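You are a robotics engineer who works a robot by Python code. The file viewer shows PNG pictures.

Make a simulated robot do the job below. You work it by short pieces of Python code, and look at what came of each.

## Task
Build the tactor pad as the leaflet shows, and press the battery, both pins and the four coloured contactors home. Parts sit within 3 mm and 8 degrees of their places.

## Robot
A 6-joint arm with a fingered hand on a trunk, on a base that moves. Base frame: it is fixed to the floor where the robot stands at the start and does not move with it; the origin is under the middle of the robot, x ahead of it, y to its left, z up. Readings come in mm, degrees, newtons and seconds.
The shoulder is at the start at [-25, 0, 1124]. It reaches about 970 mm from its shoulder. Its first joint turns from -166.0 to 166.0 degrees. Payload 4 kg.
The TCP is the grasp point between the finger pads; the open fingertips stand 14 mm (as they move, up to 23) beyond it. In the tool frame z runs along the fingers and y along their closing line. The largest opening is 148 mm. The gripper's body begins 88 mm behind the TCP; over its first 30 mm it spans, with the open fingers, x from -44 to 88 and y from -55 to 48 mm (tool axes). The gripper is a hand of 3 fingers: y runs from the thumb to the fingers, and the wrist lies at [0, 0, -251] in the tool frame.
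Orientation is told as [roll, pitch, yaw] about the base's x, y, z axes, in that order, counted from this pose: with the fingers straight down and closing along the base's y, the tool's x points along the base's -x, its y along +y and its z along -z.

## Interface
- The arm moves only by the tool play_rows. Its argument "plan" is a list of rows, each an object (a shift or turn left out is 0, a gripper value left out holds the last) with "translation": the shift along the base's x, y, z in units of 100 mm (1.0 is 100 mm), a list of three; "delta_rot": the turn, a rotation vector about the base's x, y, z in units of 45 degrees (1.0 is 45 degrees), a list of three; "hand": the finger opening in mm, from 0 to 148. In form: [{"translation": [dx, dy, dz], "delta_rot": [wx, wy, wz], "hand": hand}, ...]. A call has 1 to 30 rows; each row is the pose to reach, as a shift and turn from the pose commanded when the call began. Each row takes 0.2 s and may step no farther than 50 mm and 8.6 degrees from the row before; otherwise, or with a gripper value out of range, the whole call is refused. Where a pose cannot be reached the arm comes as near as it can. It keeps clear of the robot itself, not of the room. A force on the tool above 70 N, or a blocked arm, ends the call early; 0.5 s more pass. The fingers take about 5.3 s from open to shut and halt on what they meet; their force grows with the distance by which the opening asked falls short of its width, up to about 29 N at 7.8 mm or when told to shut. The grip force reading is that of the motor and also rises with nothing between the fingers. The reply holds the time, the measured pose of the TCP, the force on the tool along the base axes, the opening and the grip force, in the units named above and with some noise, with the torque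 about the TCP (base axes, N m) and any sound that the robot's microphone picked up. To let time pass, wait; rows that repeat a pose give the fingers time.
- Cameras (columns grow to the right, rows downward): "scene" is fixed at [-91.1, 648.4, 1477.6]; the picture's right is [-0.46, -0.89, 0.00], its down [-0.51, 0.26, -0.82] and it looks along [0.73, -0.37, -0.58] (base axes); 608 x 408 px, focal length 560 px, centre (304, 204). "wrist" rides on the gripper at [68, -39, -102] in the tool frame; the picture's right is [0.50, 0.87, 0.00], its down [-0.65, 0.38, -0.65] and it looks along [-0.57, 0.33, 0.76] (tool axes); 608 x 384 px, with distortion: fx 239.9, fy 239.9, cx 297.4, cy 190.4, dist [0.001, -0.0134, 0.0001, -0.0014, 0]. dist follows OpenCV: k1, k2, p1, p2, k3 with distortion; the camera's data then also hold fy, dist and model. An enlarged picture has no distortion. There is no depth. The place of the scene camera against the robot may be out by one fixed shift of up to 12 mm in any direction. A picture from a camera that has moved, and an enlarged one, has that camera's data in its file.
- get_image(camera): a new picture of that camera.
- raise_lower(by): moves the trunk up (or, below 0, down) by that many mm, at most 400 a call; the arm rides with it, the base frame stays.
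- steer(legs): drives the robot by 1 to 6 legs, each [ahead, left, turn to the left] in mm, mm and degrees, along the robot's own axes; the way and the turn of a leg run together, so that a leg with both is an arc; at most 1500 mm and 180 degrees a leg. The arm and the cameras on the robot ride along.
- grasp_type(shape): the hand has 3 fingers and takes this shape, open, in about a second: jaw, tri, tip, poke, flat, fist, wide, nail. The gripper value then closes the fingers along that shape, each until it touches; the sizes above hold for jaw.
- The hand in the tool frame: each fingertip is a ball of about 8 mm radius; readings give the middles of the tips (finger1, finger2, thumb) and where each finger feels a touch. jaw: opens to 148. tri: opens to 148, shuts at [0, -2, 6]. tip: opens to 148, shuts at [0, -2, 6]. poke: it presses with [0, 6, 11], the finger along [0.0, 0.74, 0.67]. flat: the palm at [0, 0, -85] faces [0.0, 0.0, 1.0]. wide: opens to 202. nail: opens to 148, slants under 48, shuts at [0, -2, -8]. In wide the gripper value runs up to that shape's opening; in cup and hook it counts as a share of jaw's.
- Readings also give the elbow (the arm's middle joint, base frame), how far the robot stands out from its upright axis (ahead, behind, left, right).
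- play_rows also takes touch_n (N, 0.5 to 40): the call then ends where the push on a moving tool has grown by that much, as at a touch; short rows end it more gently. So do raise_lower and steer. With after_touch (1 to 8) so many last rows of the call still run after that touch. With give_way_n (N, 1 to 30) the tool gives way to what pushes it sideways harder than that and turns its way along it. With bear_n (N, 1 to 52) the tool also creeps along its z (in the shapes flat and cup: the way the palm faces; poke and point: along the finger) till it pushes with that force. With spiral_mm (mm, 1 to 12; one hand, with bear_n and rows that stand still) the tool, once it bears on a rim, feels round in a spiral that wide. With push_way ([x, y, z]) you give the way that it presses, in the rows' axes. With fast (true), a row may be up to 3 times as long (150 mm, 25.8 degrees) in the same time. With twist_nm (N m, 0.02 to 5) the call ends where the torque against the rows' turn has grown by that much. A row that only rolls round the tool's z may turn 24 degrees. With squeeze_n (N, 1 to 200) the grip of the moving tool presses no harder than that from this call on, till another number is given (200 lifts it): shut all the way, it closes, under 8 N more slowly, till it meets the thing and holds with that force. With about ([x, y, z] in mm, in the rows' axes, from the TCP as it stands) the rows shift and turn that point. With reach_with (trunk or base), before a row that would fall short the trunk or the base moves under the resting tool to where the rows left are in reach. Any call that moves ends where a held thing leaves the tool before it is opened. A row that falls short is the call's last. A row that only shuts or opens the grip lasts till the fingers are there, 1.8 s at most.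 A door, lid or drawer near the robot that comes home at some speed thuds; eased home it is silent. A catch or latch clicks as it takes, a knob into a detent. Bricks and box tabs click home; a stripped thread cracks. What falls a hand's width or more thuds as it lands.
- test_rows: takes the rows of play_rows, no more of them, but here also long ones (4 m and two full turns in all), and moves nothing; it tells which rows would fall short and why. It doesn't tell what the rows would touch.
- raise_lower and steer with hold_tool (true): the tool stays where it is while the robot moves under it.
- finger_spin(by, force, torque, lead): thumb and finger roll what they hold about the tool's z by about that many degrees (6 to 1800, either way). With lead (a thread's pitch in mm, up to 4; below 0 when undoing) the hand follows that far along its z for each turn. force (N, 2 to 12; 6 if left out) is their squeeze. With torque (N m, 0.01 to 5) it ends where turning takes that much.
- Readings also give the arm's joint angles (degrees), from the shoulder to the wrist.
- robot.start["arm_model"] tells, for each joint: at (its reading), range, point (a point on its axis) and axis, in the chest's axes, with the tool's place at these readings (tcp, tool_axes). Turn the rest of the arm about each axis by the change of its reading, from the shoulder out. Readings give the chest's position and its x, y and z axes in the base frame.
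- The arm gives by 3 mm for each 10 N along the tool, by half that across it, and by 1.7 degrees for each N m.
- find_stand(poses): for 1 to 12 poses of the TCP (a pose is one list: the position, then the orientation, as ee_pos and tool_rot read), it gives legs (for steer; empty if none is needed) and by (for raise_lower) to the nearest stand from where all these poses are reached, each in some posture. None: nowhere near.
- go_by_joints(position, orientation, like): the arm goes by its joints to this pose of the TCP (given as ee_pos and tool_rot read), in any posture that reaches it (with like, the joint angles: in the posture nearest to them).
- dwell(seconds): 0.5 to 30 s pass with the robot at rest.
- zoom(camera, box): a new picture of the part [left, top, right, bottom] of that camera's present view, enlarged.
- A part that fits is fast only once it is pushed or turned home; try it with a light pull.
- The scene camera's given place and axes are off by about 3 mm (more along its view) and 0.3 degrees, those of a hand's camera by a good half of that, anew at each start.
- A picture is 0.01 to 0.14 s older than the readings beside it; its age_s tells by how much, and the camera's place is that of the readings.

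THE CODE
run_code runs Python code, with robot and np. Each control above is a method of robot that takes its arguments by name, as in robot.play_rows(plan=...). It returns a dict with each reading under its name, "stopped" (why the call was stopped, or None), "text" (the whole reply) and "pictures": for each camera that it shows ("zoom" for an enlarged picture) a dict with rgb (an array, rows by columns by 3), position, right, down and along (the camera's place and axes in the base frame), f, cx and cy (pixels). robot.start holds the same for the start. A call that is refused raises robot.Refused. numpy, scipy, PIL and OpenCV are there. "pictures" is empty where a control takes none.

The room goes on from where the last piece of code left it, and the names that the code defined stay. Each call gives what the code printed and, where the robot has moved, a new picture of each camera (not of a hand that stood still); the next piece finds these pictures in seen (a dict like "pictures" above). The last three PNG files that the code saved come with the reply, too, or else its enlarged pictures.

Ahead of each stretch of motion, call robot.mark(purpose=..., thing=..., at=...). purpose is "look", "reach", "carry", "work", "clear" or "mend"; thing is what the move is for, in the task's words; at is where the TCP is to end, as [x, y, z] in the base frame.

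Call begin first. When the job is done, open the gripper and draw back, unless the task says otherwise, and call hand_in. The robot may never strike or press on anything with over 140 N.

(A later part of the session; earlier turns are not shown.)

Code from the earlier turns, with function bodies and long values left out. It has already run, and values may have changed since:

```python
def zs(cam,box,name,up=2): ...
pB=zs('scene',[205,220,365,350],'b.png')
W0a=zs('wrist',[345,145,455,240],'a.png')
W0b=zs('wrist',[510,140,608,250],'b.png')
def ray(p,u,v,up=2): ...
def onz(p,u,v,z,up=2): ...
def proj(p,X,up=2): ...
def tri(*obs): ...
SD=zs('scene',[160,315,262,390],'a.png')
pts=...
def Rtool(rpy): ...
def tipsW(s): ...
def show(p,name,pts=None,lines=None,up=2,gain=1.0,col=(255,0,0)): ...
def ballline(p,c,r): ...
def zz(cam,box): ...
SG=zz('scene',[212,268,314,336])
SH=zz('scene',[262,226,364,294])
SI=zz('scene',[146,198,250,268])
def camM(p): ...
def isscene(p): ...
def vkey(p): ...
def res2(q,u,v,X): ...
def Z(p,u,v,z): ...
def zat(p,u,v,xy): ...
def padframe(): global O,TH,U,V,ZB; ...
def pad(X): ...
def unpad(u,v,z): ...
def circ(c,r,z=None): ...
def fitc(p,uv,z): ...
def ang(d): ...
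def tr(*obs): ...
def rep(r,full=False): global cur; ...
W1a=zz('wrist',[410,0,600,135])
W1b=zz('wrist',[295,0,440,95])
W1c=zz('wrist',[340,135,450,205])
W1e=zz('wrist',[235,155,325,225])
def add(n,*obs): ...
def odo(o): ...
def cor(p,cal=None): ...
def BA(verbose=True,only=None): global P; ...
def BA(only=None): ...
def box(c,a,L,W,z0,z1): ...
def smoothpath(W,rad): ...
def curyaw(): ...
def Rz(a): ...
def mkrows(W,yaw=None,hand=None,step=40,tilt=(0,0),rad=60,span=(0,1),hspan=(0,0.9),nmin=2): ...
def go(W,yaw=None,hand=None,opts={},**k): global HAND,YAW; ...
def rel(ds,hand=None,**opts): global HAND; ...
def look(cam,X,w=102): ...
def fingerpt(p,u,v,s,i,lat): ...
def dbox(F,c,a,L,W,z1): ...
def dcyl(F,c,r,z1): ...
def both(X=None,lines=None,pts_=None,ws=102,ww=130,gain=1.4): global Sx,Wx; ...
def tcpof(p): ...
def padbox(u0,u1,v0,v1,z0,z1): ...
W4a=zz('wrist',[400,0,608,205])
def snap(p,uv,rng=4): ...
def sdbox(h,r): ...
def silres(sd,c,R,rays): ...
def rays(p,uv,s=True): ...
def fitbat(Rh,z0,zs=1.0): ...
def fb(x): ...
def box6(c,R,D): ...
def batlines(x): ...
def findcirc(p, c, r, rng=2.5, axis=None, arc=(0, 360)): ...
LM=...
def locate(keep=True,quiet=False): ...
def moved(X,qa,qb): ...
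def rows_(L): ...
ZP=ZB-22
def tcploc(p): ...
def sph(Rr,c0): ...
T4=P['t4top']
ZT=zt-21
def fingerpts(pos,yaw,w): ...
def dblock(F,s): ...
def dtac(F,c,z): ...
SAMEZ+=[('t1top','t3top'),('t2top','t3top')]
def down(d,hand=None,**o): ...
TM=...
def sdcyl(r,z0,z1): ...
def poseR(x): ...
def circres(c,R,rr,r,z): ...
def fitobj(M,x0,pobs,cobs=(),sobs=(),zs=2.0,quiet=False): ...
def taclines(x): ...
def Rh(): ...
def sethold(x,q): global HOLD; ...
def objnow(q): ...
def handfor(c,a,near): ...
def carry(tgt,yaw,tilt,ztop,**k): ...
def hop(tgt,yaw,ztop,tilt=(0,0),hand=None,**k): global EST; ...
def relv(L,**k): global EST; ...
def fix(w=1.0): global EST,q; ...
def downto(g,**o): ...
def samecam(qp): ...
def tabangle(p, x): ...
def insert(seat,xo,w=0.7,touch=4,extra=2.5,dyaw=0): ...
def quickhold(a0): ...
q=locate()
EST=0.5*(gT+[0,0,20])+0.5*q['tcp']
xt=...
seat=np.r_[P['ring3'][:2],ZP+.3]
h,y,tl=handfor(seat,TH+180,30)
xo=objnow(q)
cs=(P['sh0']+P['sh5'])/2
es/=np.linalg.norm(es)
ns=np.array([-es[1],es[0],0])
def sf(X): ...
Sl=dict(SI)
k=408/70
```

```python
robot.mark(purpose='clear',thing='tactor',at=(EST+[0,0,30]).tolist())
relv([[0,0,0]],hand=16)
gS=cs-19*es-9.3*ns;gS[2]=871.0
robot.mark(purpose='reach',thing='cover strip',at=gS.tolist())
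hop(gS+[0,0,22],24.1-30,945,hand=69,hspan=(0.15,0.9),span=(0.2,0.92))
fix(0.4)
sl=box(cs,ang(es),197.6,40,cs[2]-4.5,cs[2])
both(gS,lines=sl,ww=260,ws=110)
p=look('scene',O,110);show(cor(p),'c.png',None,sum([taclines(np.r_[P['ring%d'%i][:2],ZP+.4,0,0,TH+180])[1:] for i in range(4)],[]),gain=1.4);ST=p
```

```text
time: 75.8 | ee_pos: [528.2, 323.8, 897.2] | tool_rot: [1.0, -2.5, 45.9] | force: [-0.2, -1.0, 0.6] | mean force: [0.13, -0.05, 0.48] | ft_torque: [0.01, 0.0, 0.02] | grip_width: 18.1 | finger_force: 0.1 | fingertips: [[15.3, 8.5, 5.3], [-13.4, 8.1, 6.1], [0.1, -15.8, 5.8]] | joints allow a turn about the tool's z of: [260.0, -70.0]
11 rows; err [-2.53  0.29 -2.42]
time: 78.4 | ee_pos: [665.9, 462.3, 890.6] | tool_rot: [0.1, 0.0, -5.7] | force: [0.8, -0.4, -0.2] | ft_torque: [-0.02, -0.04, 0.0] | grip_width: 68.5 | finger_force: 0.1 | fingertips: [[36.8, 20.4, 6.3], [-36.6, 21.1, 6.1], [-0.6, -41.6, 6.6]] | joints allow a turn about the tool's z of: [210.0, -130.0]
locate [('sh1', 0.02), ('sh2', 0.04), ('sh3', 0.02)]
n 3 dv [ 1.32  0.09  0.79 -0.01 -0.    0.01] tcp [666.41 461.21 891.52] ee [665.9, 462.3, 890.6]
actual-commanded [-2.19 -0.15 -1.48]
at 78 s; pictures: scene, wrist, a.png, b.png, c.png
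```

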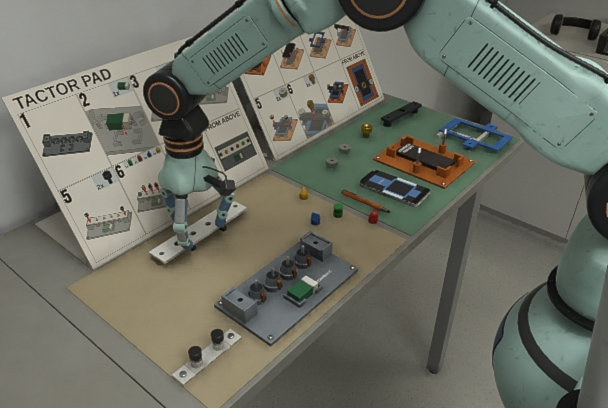

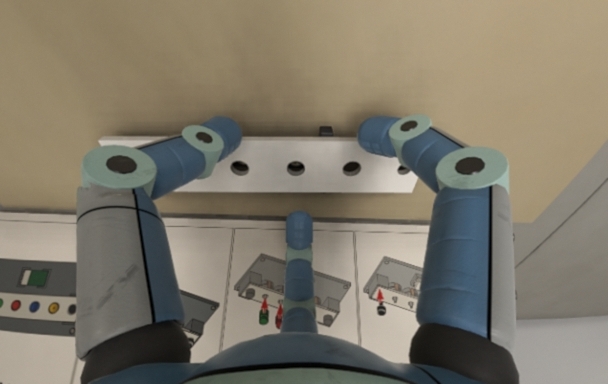

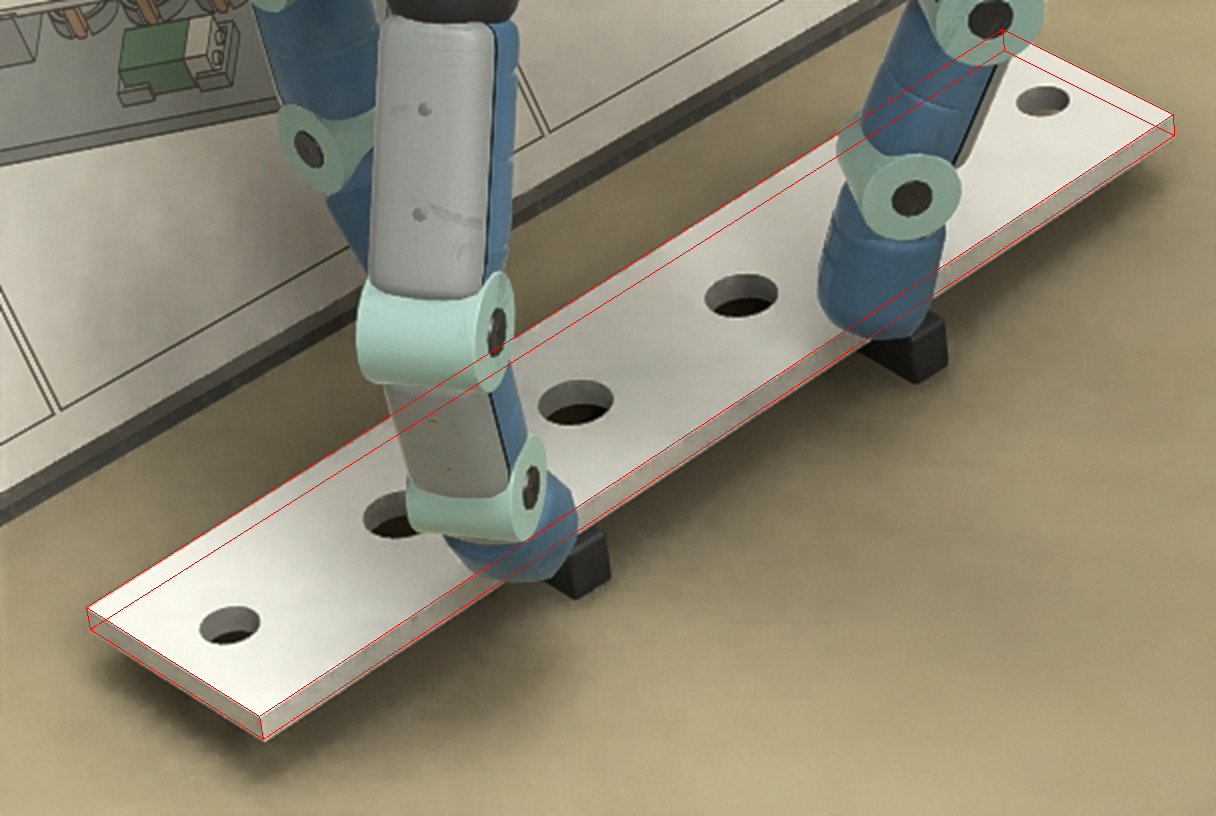

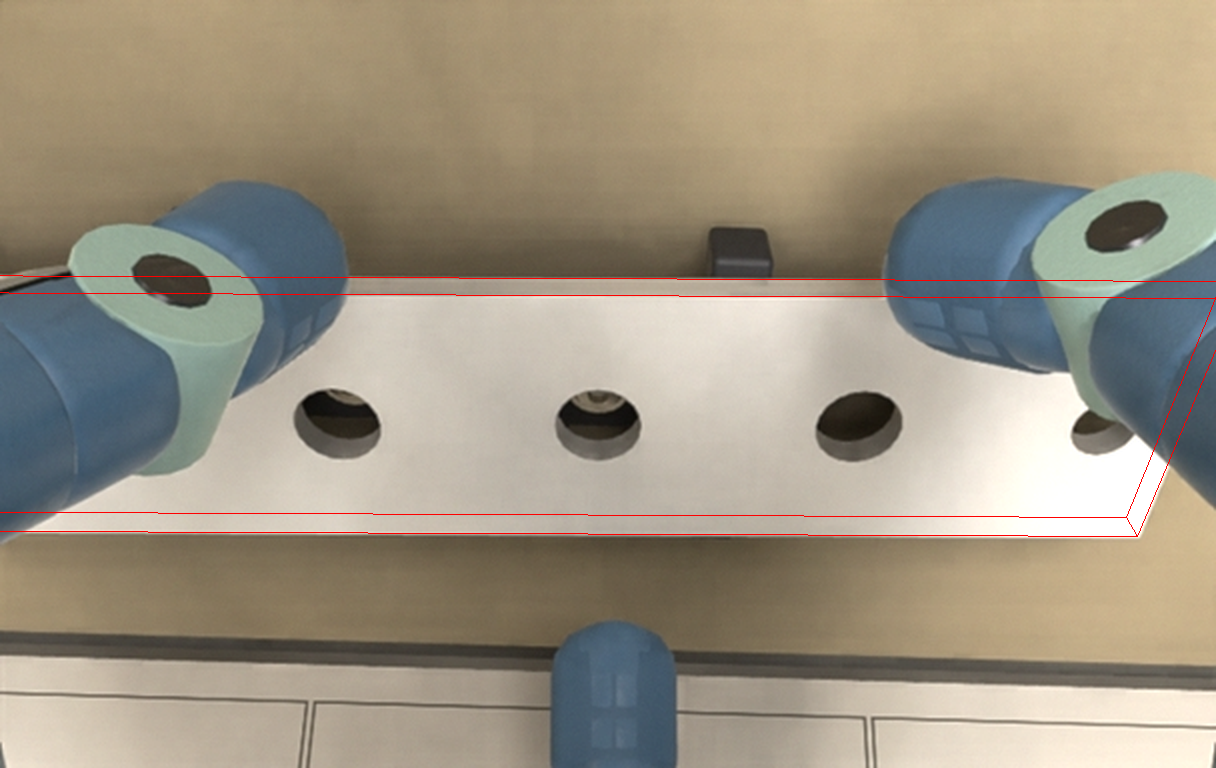

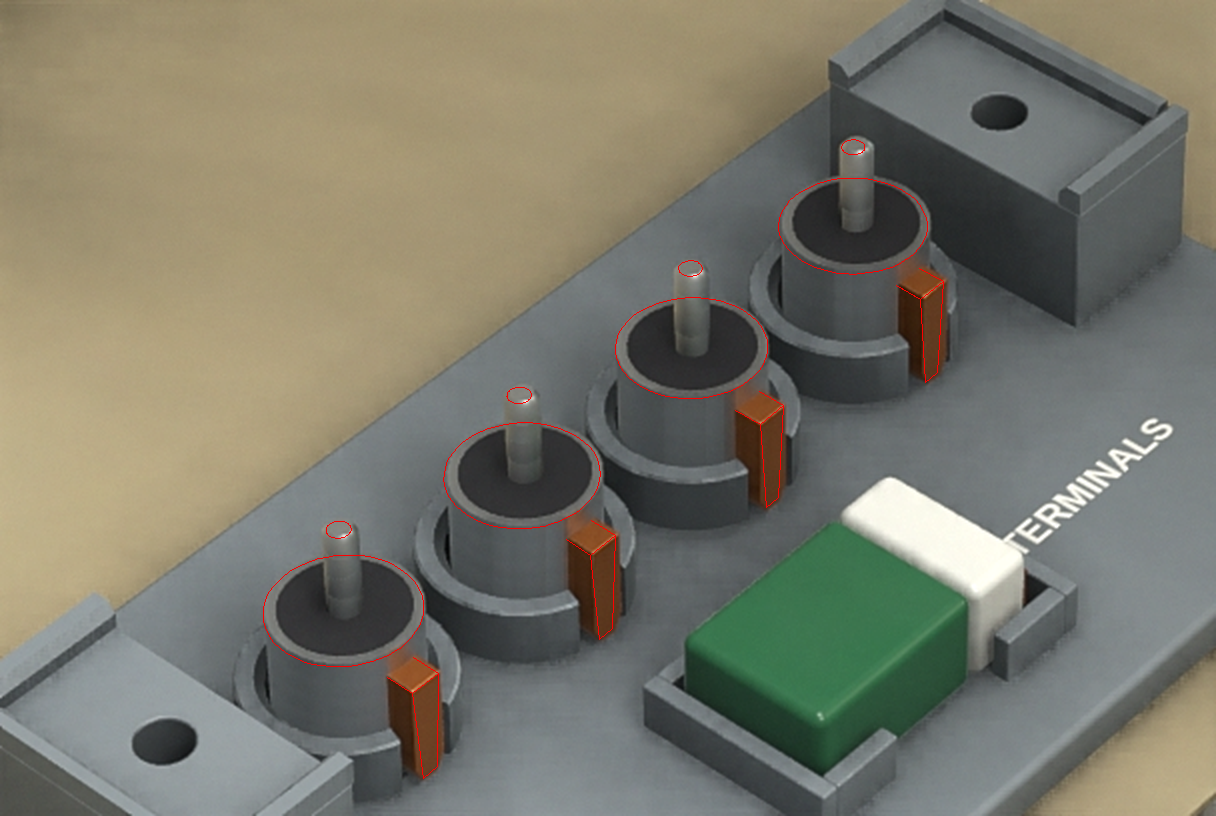

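```python
downto(gS,touch_n=5);fix(1.0);print(sf(q['tcp']))
both(gS,lines=sl,ww=260,ws=110)
```

```text
time: 79.8 | ee_pos: [667.1, 461.8, 869.1] | tool_rot: [0.2, -0.1, -5.6] | force: [0.7, 0.0, 0.2] | ft_torque: [0.0, -0.01, 0.03] | grip_width: 68.5 | finger_force: 0.0 | fingertips: [[36.8, 20.4, 6.3], [-36.6, 21.1, 6.1], [-0.6, -41.6, 6.6]] | joints allow a turn about the tool's z of: [210.0, -130.0]
locate [('sh0', 0.06), ('sh1', 0.05), ('sh2', 0.04), ('sh3', 0.06)]
n 4 dv [ 0.6   1.35 -1.46 -0.03 -0.    0.03] tcp [667.92 460.77 869.55] ee [667.1, 461.8, 869.1]
actual-commanded [-0.68 -0.59 -1.45]
[-18.74 -10.16 869.55]
at 80 s; pictures: scene, wrist, a.png, b.png
```

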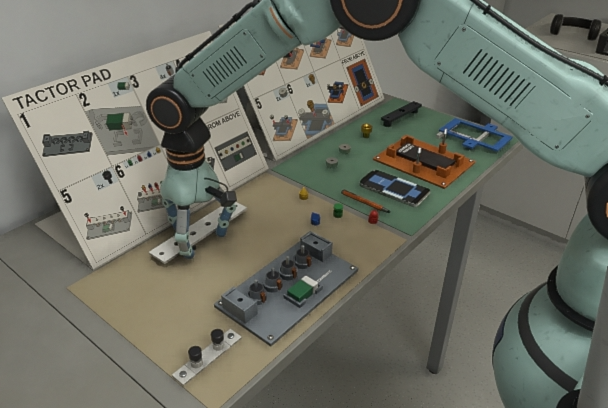

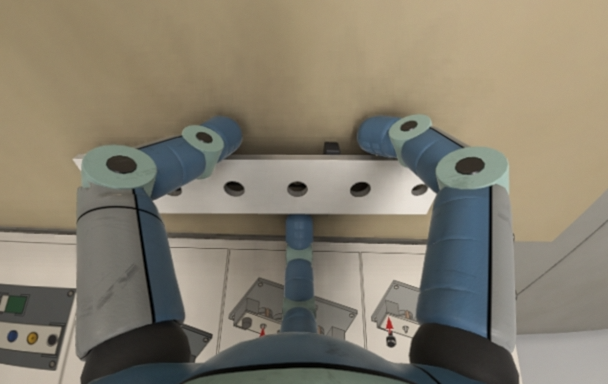

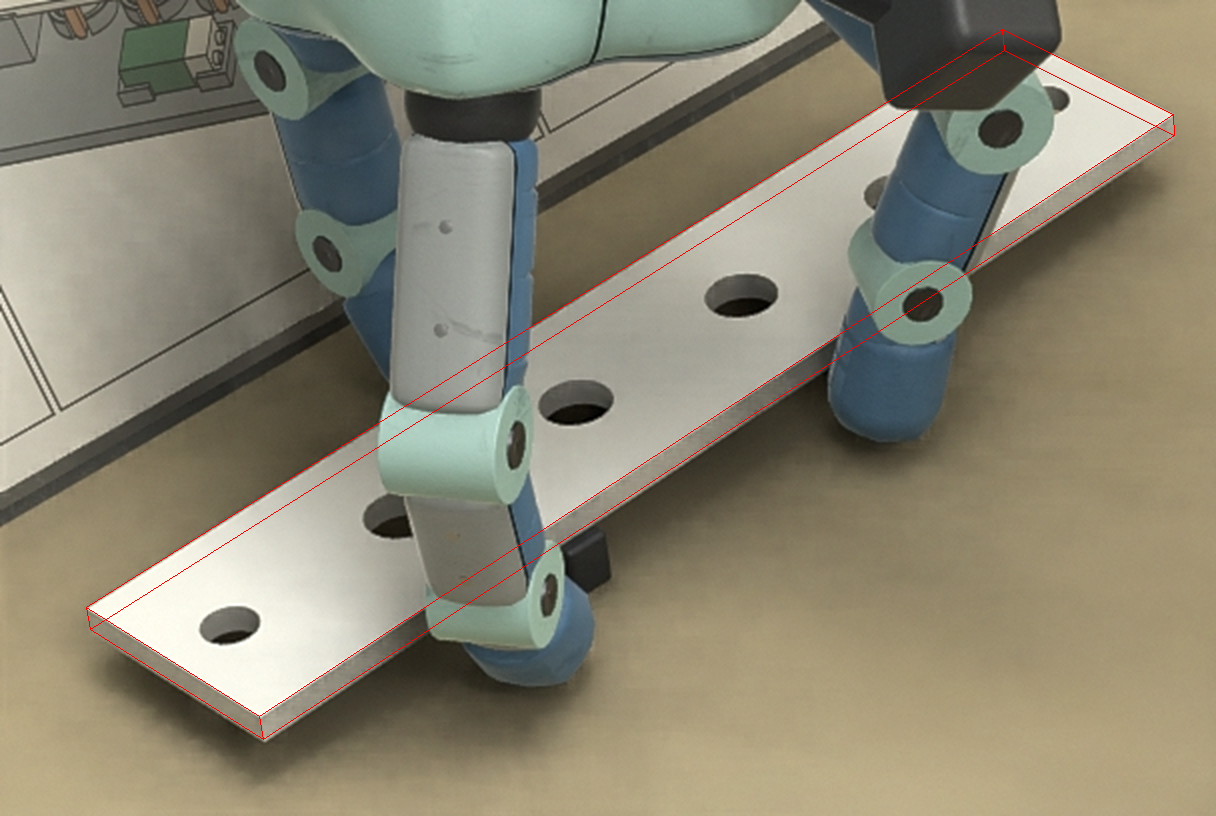

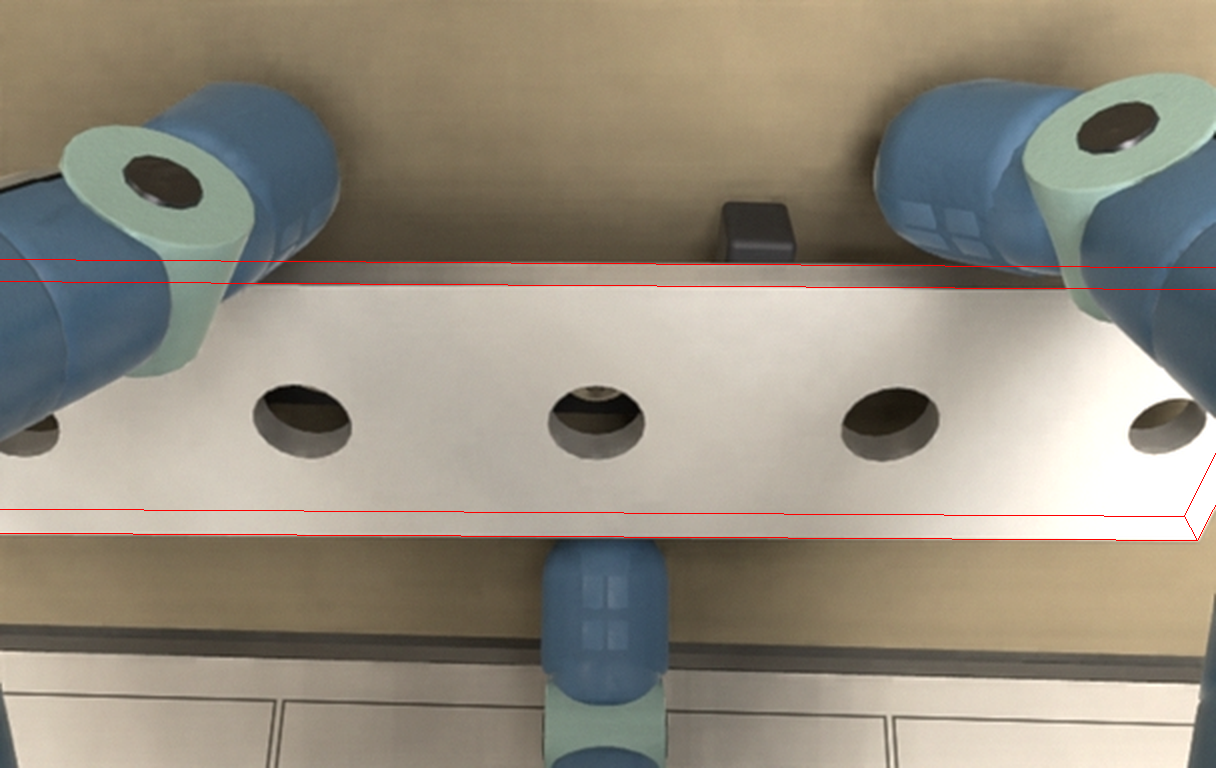

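```python
d=-1.0*es+1.0*ns+[0,0,1.3]
r=relv([d]*4,hand=47,squeeze_n=12)
for i in range(6): LM.pop('sh%d'%i)
both(gS,lines=sl,ww=260,ws=110)
```

```text
time: 81.1 | ee_pos: [667.3, 462.6, 870.3] | tool_rot: [0.2, -0.1, -5.6] | force: [-1.8, 1.5, 1.5] | mean force: [-0.46, 0.4, 0.39] | ft_torque: [0.05, 0.04, 0.05] | grip_width: 49.9 | finger_force: 11.5 | fingertips: [[25.6, 10.9, 4.2], [-29.7, 18.1, 5.1], [0.2, -29.6, 4.4]] | touch: [[21.1, 13.1, 4.7], [-26.3, 16.1, 4.2], [-5.0, -26.2, 5.1]] | joints allow a turn about the tool's z of: [210.0, -130.0]
at 81 s; pictures: scene, wrist, a.png, b.png
```

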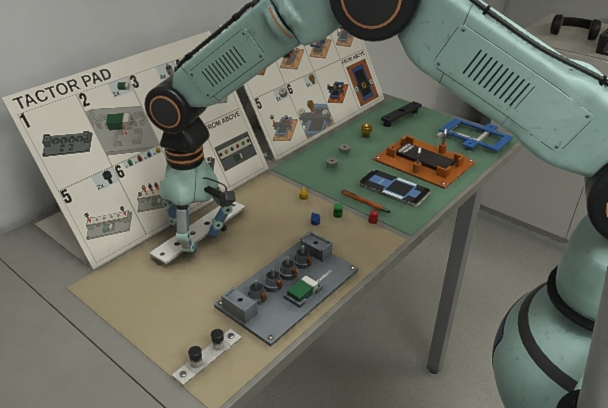

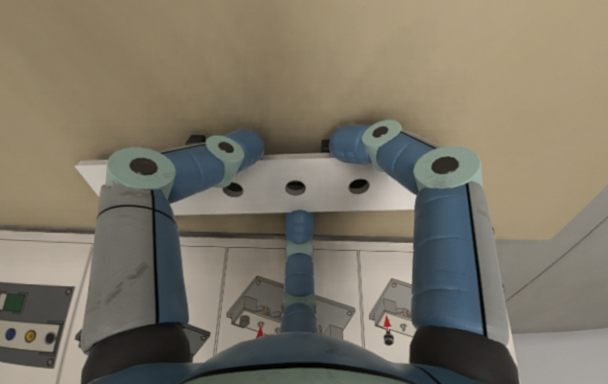

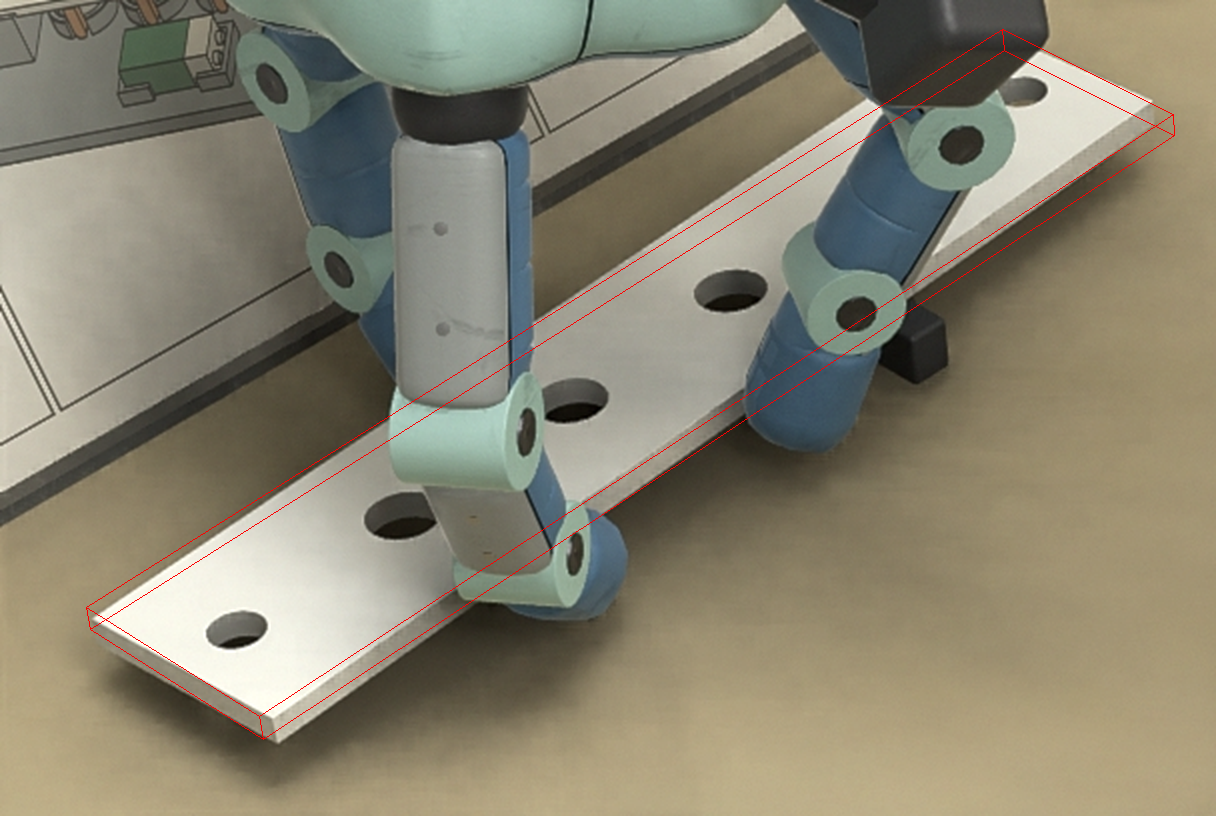

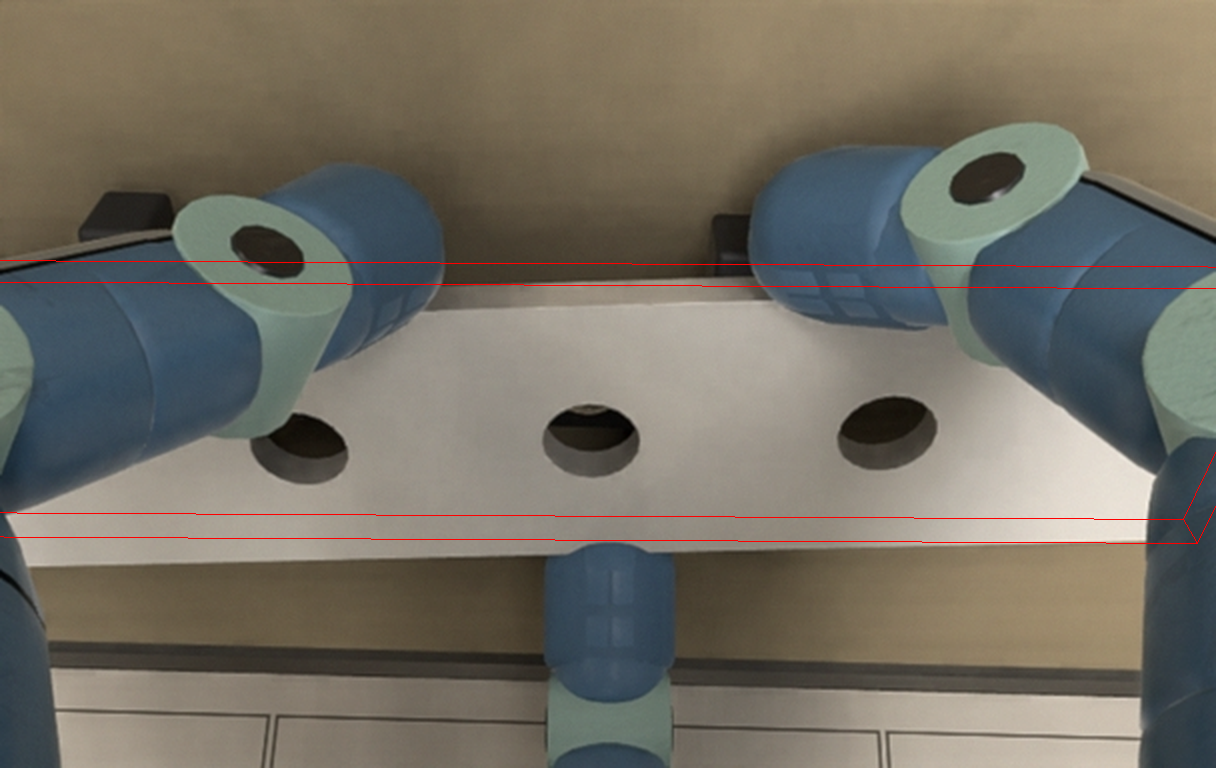

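```python
q=locate()
HX=[-87.9,-53.8,-17.93,17.93,53.8,87.9]
SM={**{'h%d'%i:[HX[i],0,0] for i in range(6)},'cLB':[-98.8,20,0],'cLF':[-98.8,-20,0],'cRF':[98.8,-20,0],'cRB':[98.8,20,0],'dLF':[-98.8,-20,-4.5],'dRF':[98.8,-20,-4.5]}
def striplines(x):
    R=poseR(x).as_matrix();return [L@R.T+x[:3] for L in box([0,0],0,197.6,40,-4.5,0)+[circ([HX[i],0,0],4.4 if i in(0,5) else 5.75) for i in range(6)]]
sdstrip=lambda X:sdbox([98.8,20,2.25],0.01)(X+[0,0,2.25])
xs=fitobj(SM,[*cs,0,0,ang(es)+2.5],[(Sx,dict(h0=(236,630),h3=(731,290.5),cLB=(92,619),cLF=(276,720),cRF=(1152,100))),(Wx,dict(h1=(887.5,433),h2=(591,440.5),h3=(299,448.5)))],
  sobs=[(Wx,[(100,565),(450,556),(800,550),(1100,545),(500,283),(680,278)],sdstrip)])
print(sf(xs[:3]),Rz(-xs[5]).apply([xs[3],xs[4],0]))
show(cor(Sx),'a.png',None,striplines(xs));show(cor(Wx),'b.png',None,striplines(xs))
```

```text
locate []
n 0 dv [ 0.61 -1.2   0.05  0.    0.    0.  ] tcp [668.19 461.99 870.88] ee [667.3, 462.6, 870.3]
pose [686.17 448.57 867.17  -0.12   0.19 -63.59] sd [0.22 0.09 0.19 0.11 0.19 0.08] maxres 0.52
[ -0.15   1.51 867.17] [-0.23 -0.02  0.  ]
at 81 s; pictures: a.png, b.png
```

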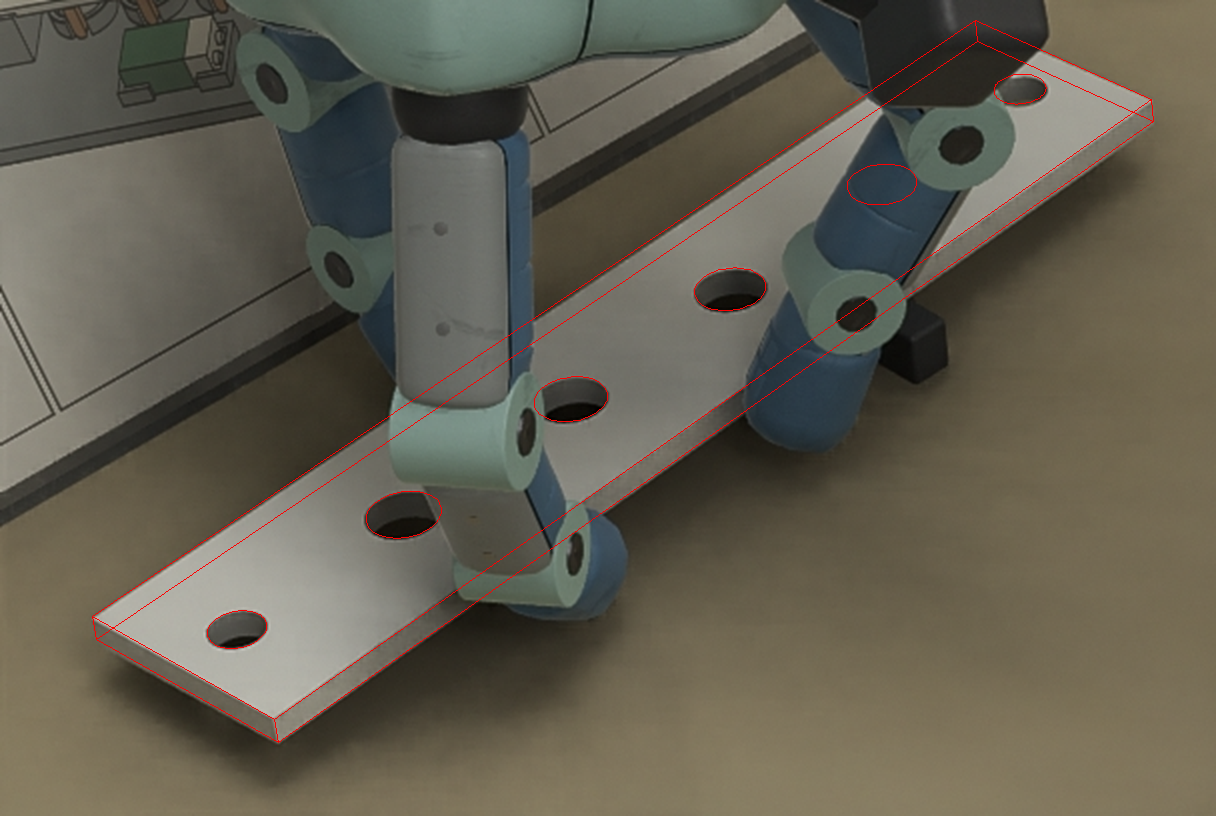

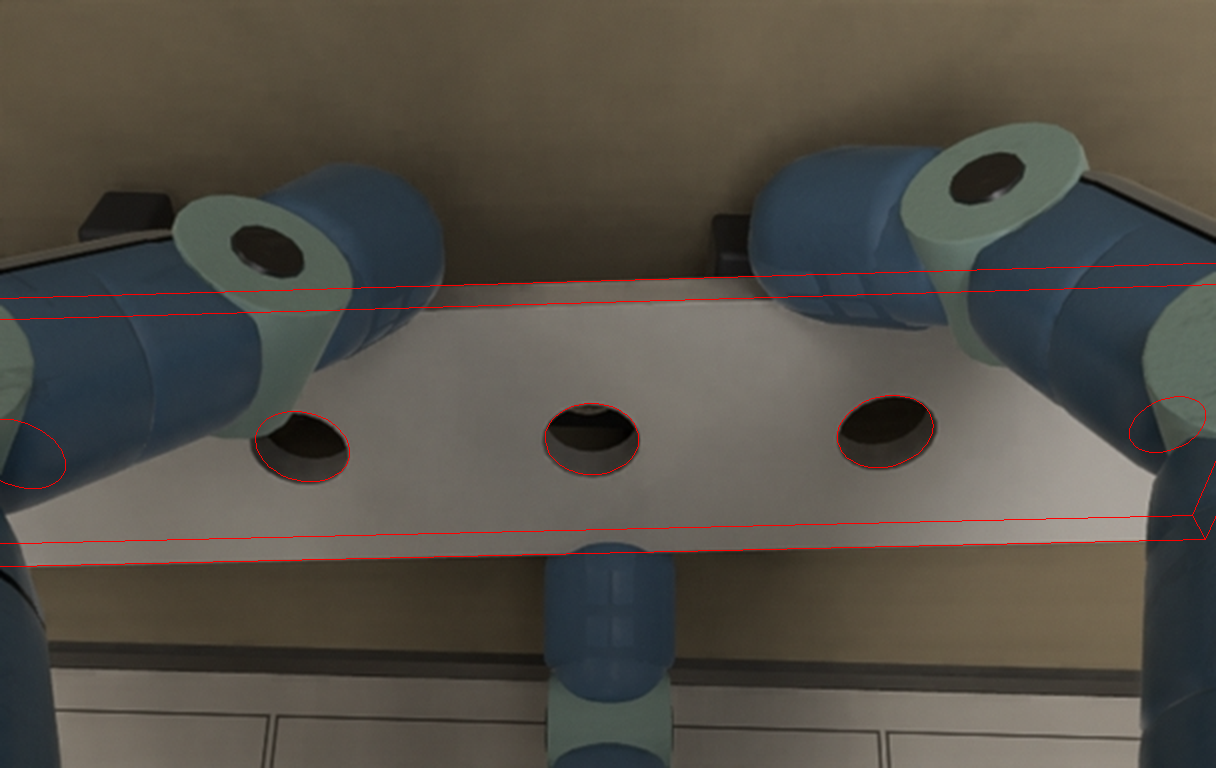

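```python
sethold(xs,q);EST=0.5*EST+0.5*q['tcp']
seat=O+[0,0,4.5]
h,y,tl=handfor(seat,TH-90,0);print(h,y,tl)
robot.mark(purpose='carry',thing='cover strip',at=h.tolist())
hop(h+[0,0,22],y,945,tl,step=28,rad=30)
both(seat+[0,0,15],ww=300,ws=140)
```

```text
[490.35 390.44 890.21] -9.881350793439449 [ 0.29 -0.33]
14 rows; err [-0.94 -1.5  -0.54]
time: 84.4 | ee_pos: [488.4, 389.5, 911.1] | tool_rot: [-0.1, -0.2, -10.1] | force: [-0.4, 0.2, -0.3] | ft_torque: [0.01, 0.0, -0.01] | grip_width: 49.3 | finger_force: 9.1 | fingertips: [[23.3, 11.6, 3.3], [-32.4, 17.9, 5.6], [-0.7, -29.7, 5.1]] | touch: [[18.3, 14.7, 4.4], [-27.1, 15.5, 5.9], [-4.5, -27.3, 4.9]] | joints allow a turn about the tool's z of: [190.0, -140.0]
at 84 s; pictures: scene, wrist, a.png, b.png
```

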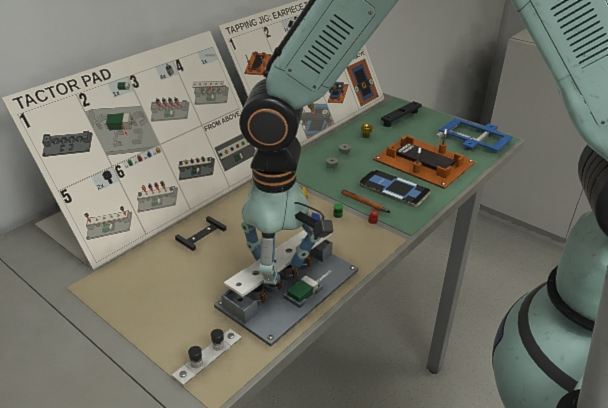

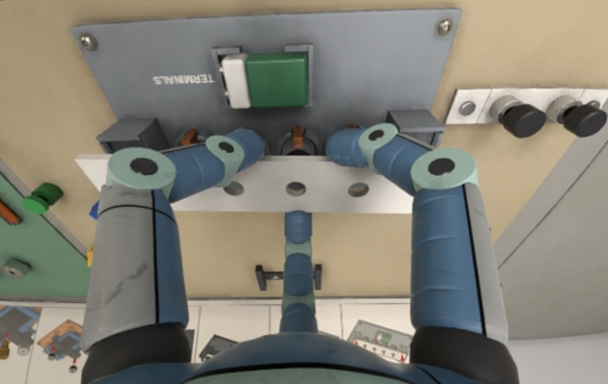

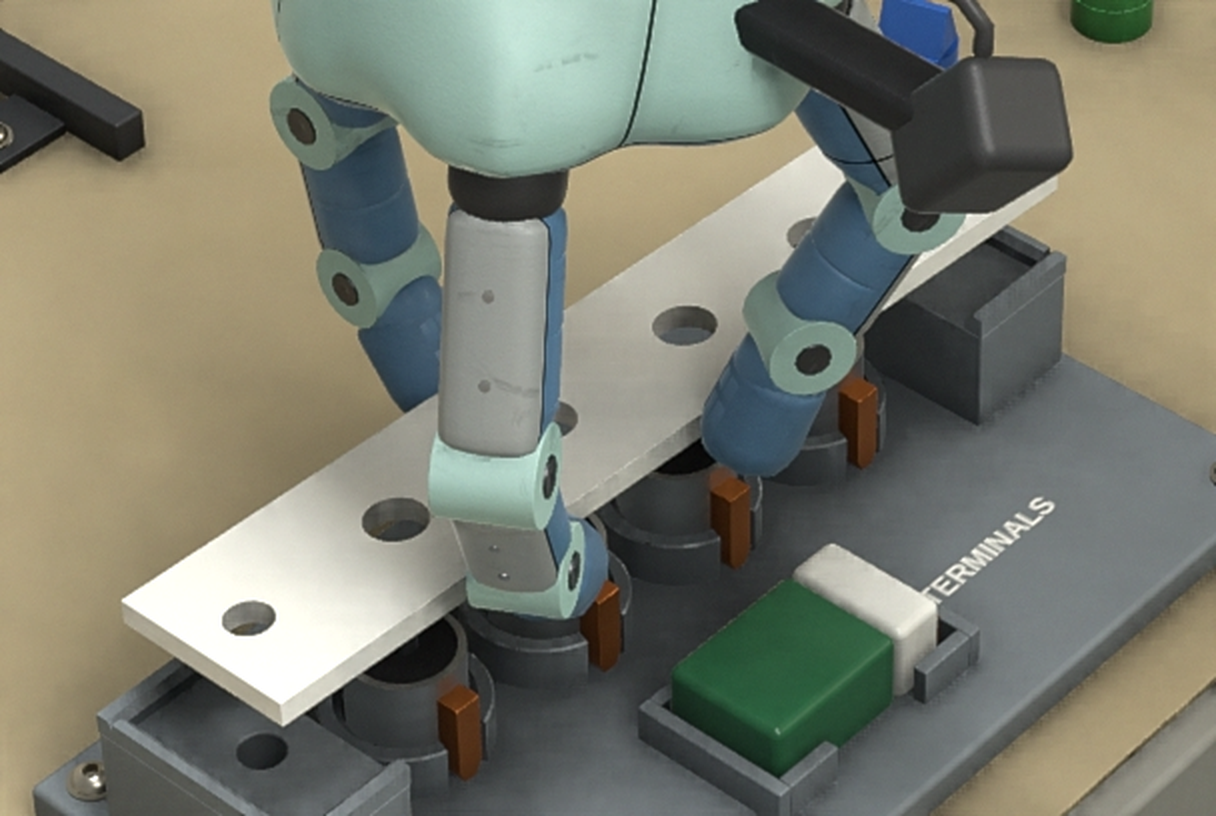

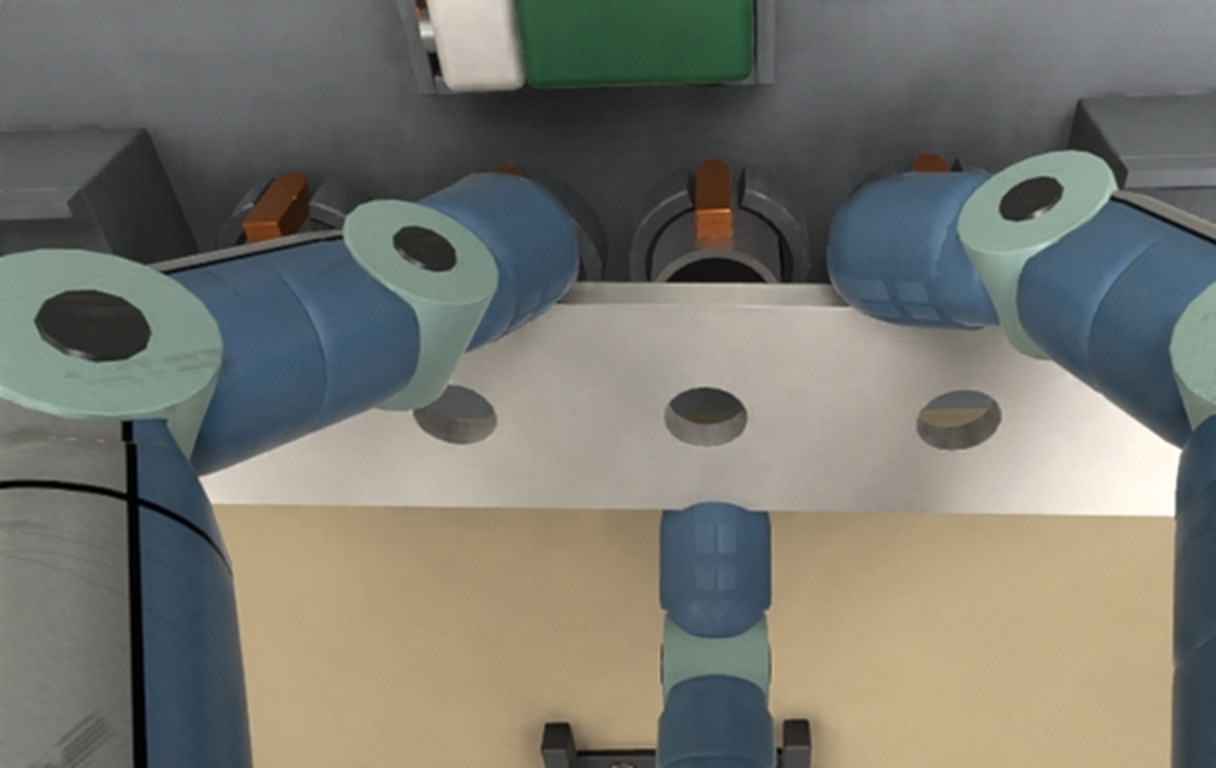

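```python
S8=Sx;W8=Wx
def newlm(n,c,rs,imgs,rng=1.5):
    sc_=[sum(findcirc(p,c,r_,rng)[2] for p in imgs) for r_ in rs];r_=float(rs[int(np.argmax(sc_))]);pts[n]=[]
    for p in imgs:
        uv,fr,sc=findcirc(p,c,r_,rng);add(n,(p,*uv))
    X,e=tri(*[(cor(p),u,v) for p,u,v in pts[n]]);P[n]=X;LM[n]=r_;print(n,round(r_,2),X,pad(X),np.linalg.norm(e,axis=1))
newlm('scFL',Z(pB,516,737,ZP+.7),np.arange(4.4,5.5,.15),[pB,W4a,W1a,W0b])
newlm('scBR',Z(W1b,1080,484,ZP+.7),np.array([LM['scFL']]),[W1b,W1a,W0a])
newlm('pinA',P['pinA'],np.arange(7.6,10.2,.2),[SD,W4a,W1a,W0b])
uv=findcirc(SH,Z(SH,1075,501,P['scFL'][2]),LM['scFL'],1)[0];P['scFR']=Z(SH,*uv,P['scFL'][2]);LM['scFR']=LM['scFL'];pts['scFR']=[(SH,*uv)];SAMEZ+=[('scFL','scFR')];print(pad(P['scFR']))
q=locate()
Wa=zz('wrist',[380,0,608,160]);show(cor(Wa),'a.png',[P['hs1'],P['lipL']],[circ(P['scFL'],LM['scFL']),circ(P['pinA'],LM['pinA'])],gain=1.3)
Wb=zz('wrist',[20,15,260,205]);show(cor(Wb),'b.png',[P['lipR'],P['gtop']],[circ(P['scFR'],LM['scFL'])],gain=1.3)
```

```text
scFL 5.0 [405.89 440.05 860.31] [-97.78 -69.7  -21.71] [0.17 0.22 0.28 0.46]
scBR 5.0 [576.15 297.32 861.35] [ 98.57  34.26 -20.67] [0.47 0.35 0.77]
pinA 8.8 [427.93 510.37 882.43] [-154.62  -22.8     0.4 ] [0.17 0.2  0.14 0.22]
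[ 97.76 -69.96 -21.71]
locate [('scFL', 0.03), ('scFR', 0.07)]
n 2 dv [ 1.16 -0.5   1.15 -0.03  0.02 -0.05] tcp [490.49 388.53 912.51] ee [488.4, 389.5, 911.1]
at 84 s; pictures: a.png, b.png
```

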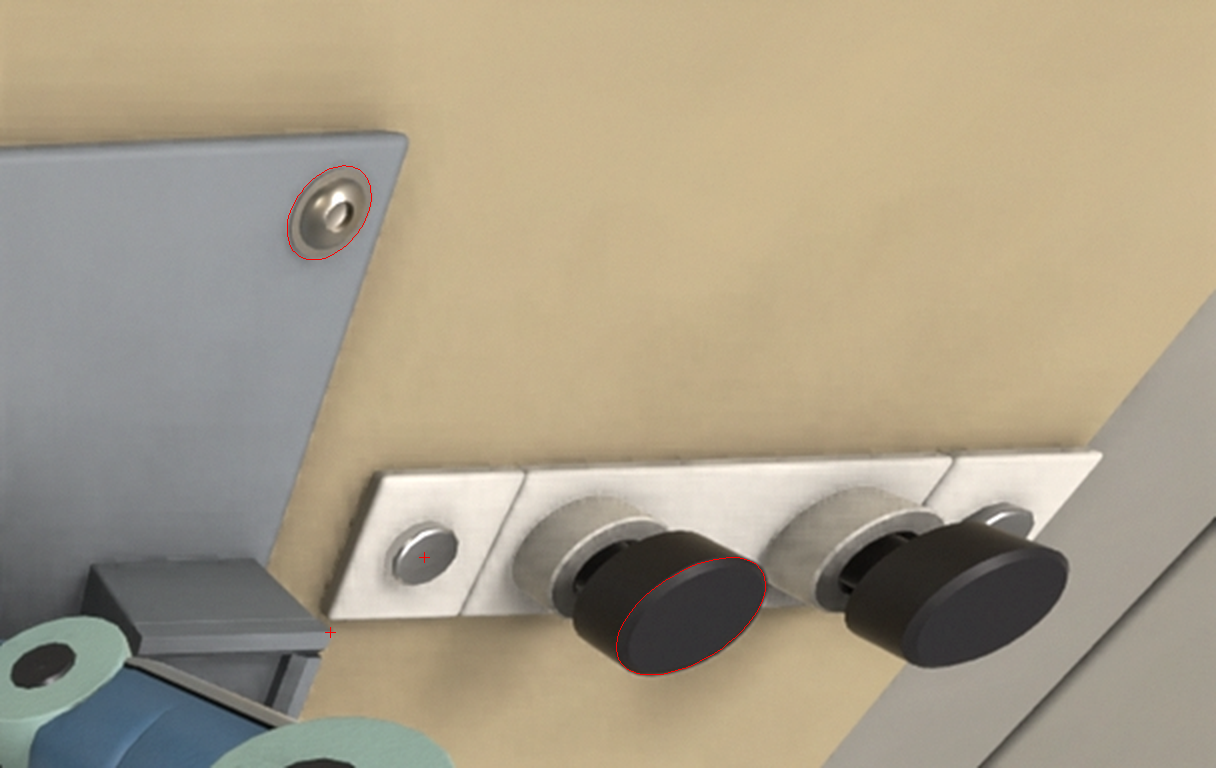

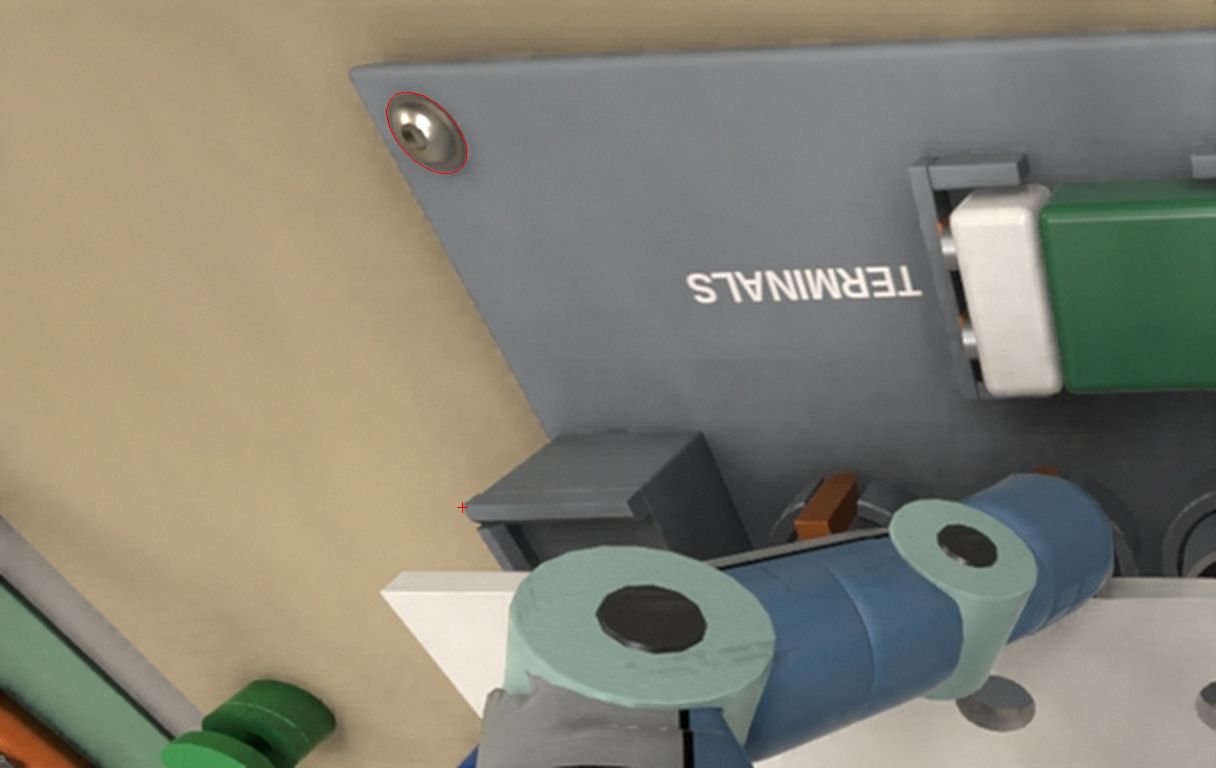

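```python
add('scFR',(Wb,*findcirc(Wb,P['scFR'],5,1)[0]));add('scFL',(Wa,*findcirc(Wa,P['scFL'],5,1)[0]));add('pinA',(Wa,*findcirc(Wa,P['pinA'],8.8,1)[0]));add('hs1',(Wa,427,556));add('lipL',(Wa,329,633));add('lipR',(Wb,461,507))
LM.pop('scBR');pts.pop('scBR')
newlm('pinB',P['pinB']-[0,0,.9],np.array([8.8]),[SD,Wa,W0b])
xs=fitobj(SM,objnow(q),[(S8,dict(h0=(248.5,619),h1=(395.5,519.5),h3=(685,325.5),cLB=(122,602),cLF=(282,707),dLF=(283,727),dRF=(1057,188))),(W8,dict(h1=(959,420),h2=(706,417),h3=(455,414.5))),(Wb,dict(cRF=(381,591),dRF=(403,571)))],
  sobs=[(W8,[(250,505),(600,509),(800,512),(1150,516),(600,282),(810,284)],sdstrip)])
print(pad(xs[:3]),xs[5]-(TH-90),Rz(-xs[5]).apply([xs[3],xs[4],0]))
sethold(xs,q);h,y,tl=handfor(seat,TH-90,0);print(h,y,tl,EST,q['tcp'])
show(cor(S8),'a.png',None,striplines(xs));show(cor(W8),'b.png',None,striplines(xs))
```

```text
pinB 8.8 [412.82 547.51 882.46] [-194.72  -22.81    0.44] [0.14 0.14 0.14]
pose [507.55 373.91 908.78  -0.37   2.77 -69.88] sd [0.1  0.06 0.11 0.07 0.19 0.05] maxres 0.25
[ 1.78 -0.45 26.75] -2.0040523028412025 [-2.73  0.6   0.  ]
[489.57 389.71 889.52] -8.118685138742595 [ 0.34 -2.94] [490.35 390.44 912.21] [490.49 388.53 912.51]
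at 84 s; pictures: a.png, b.png
```

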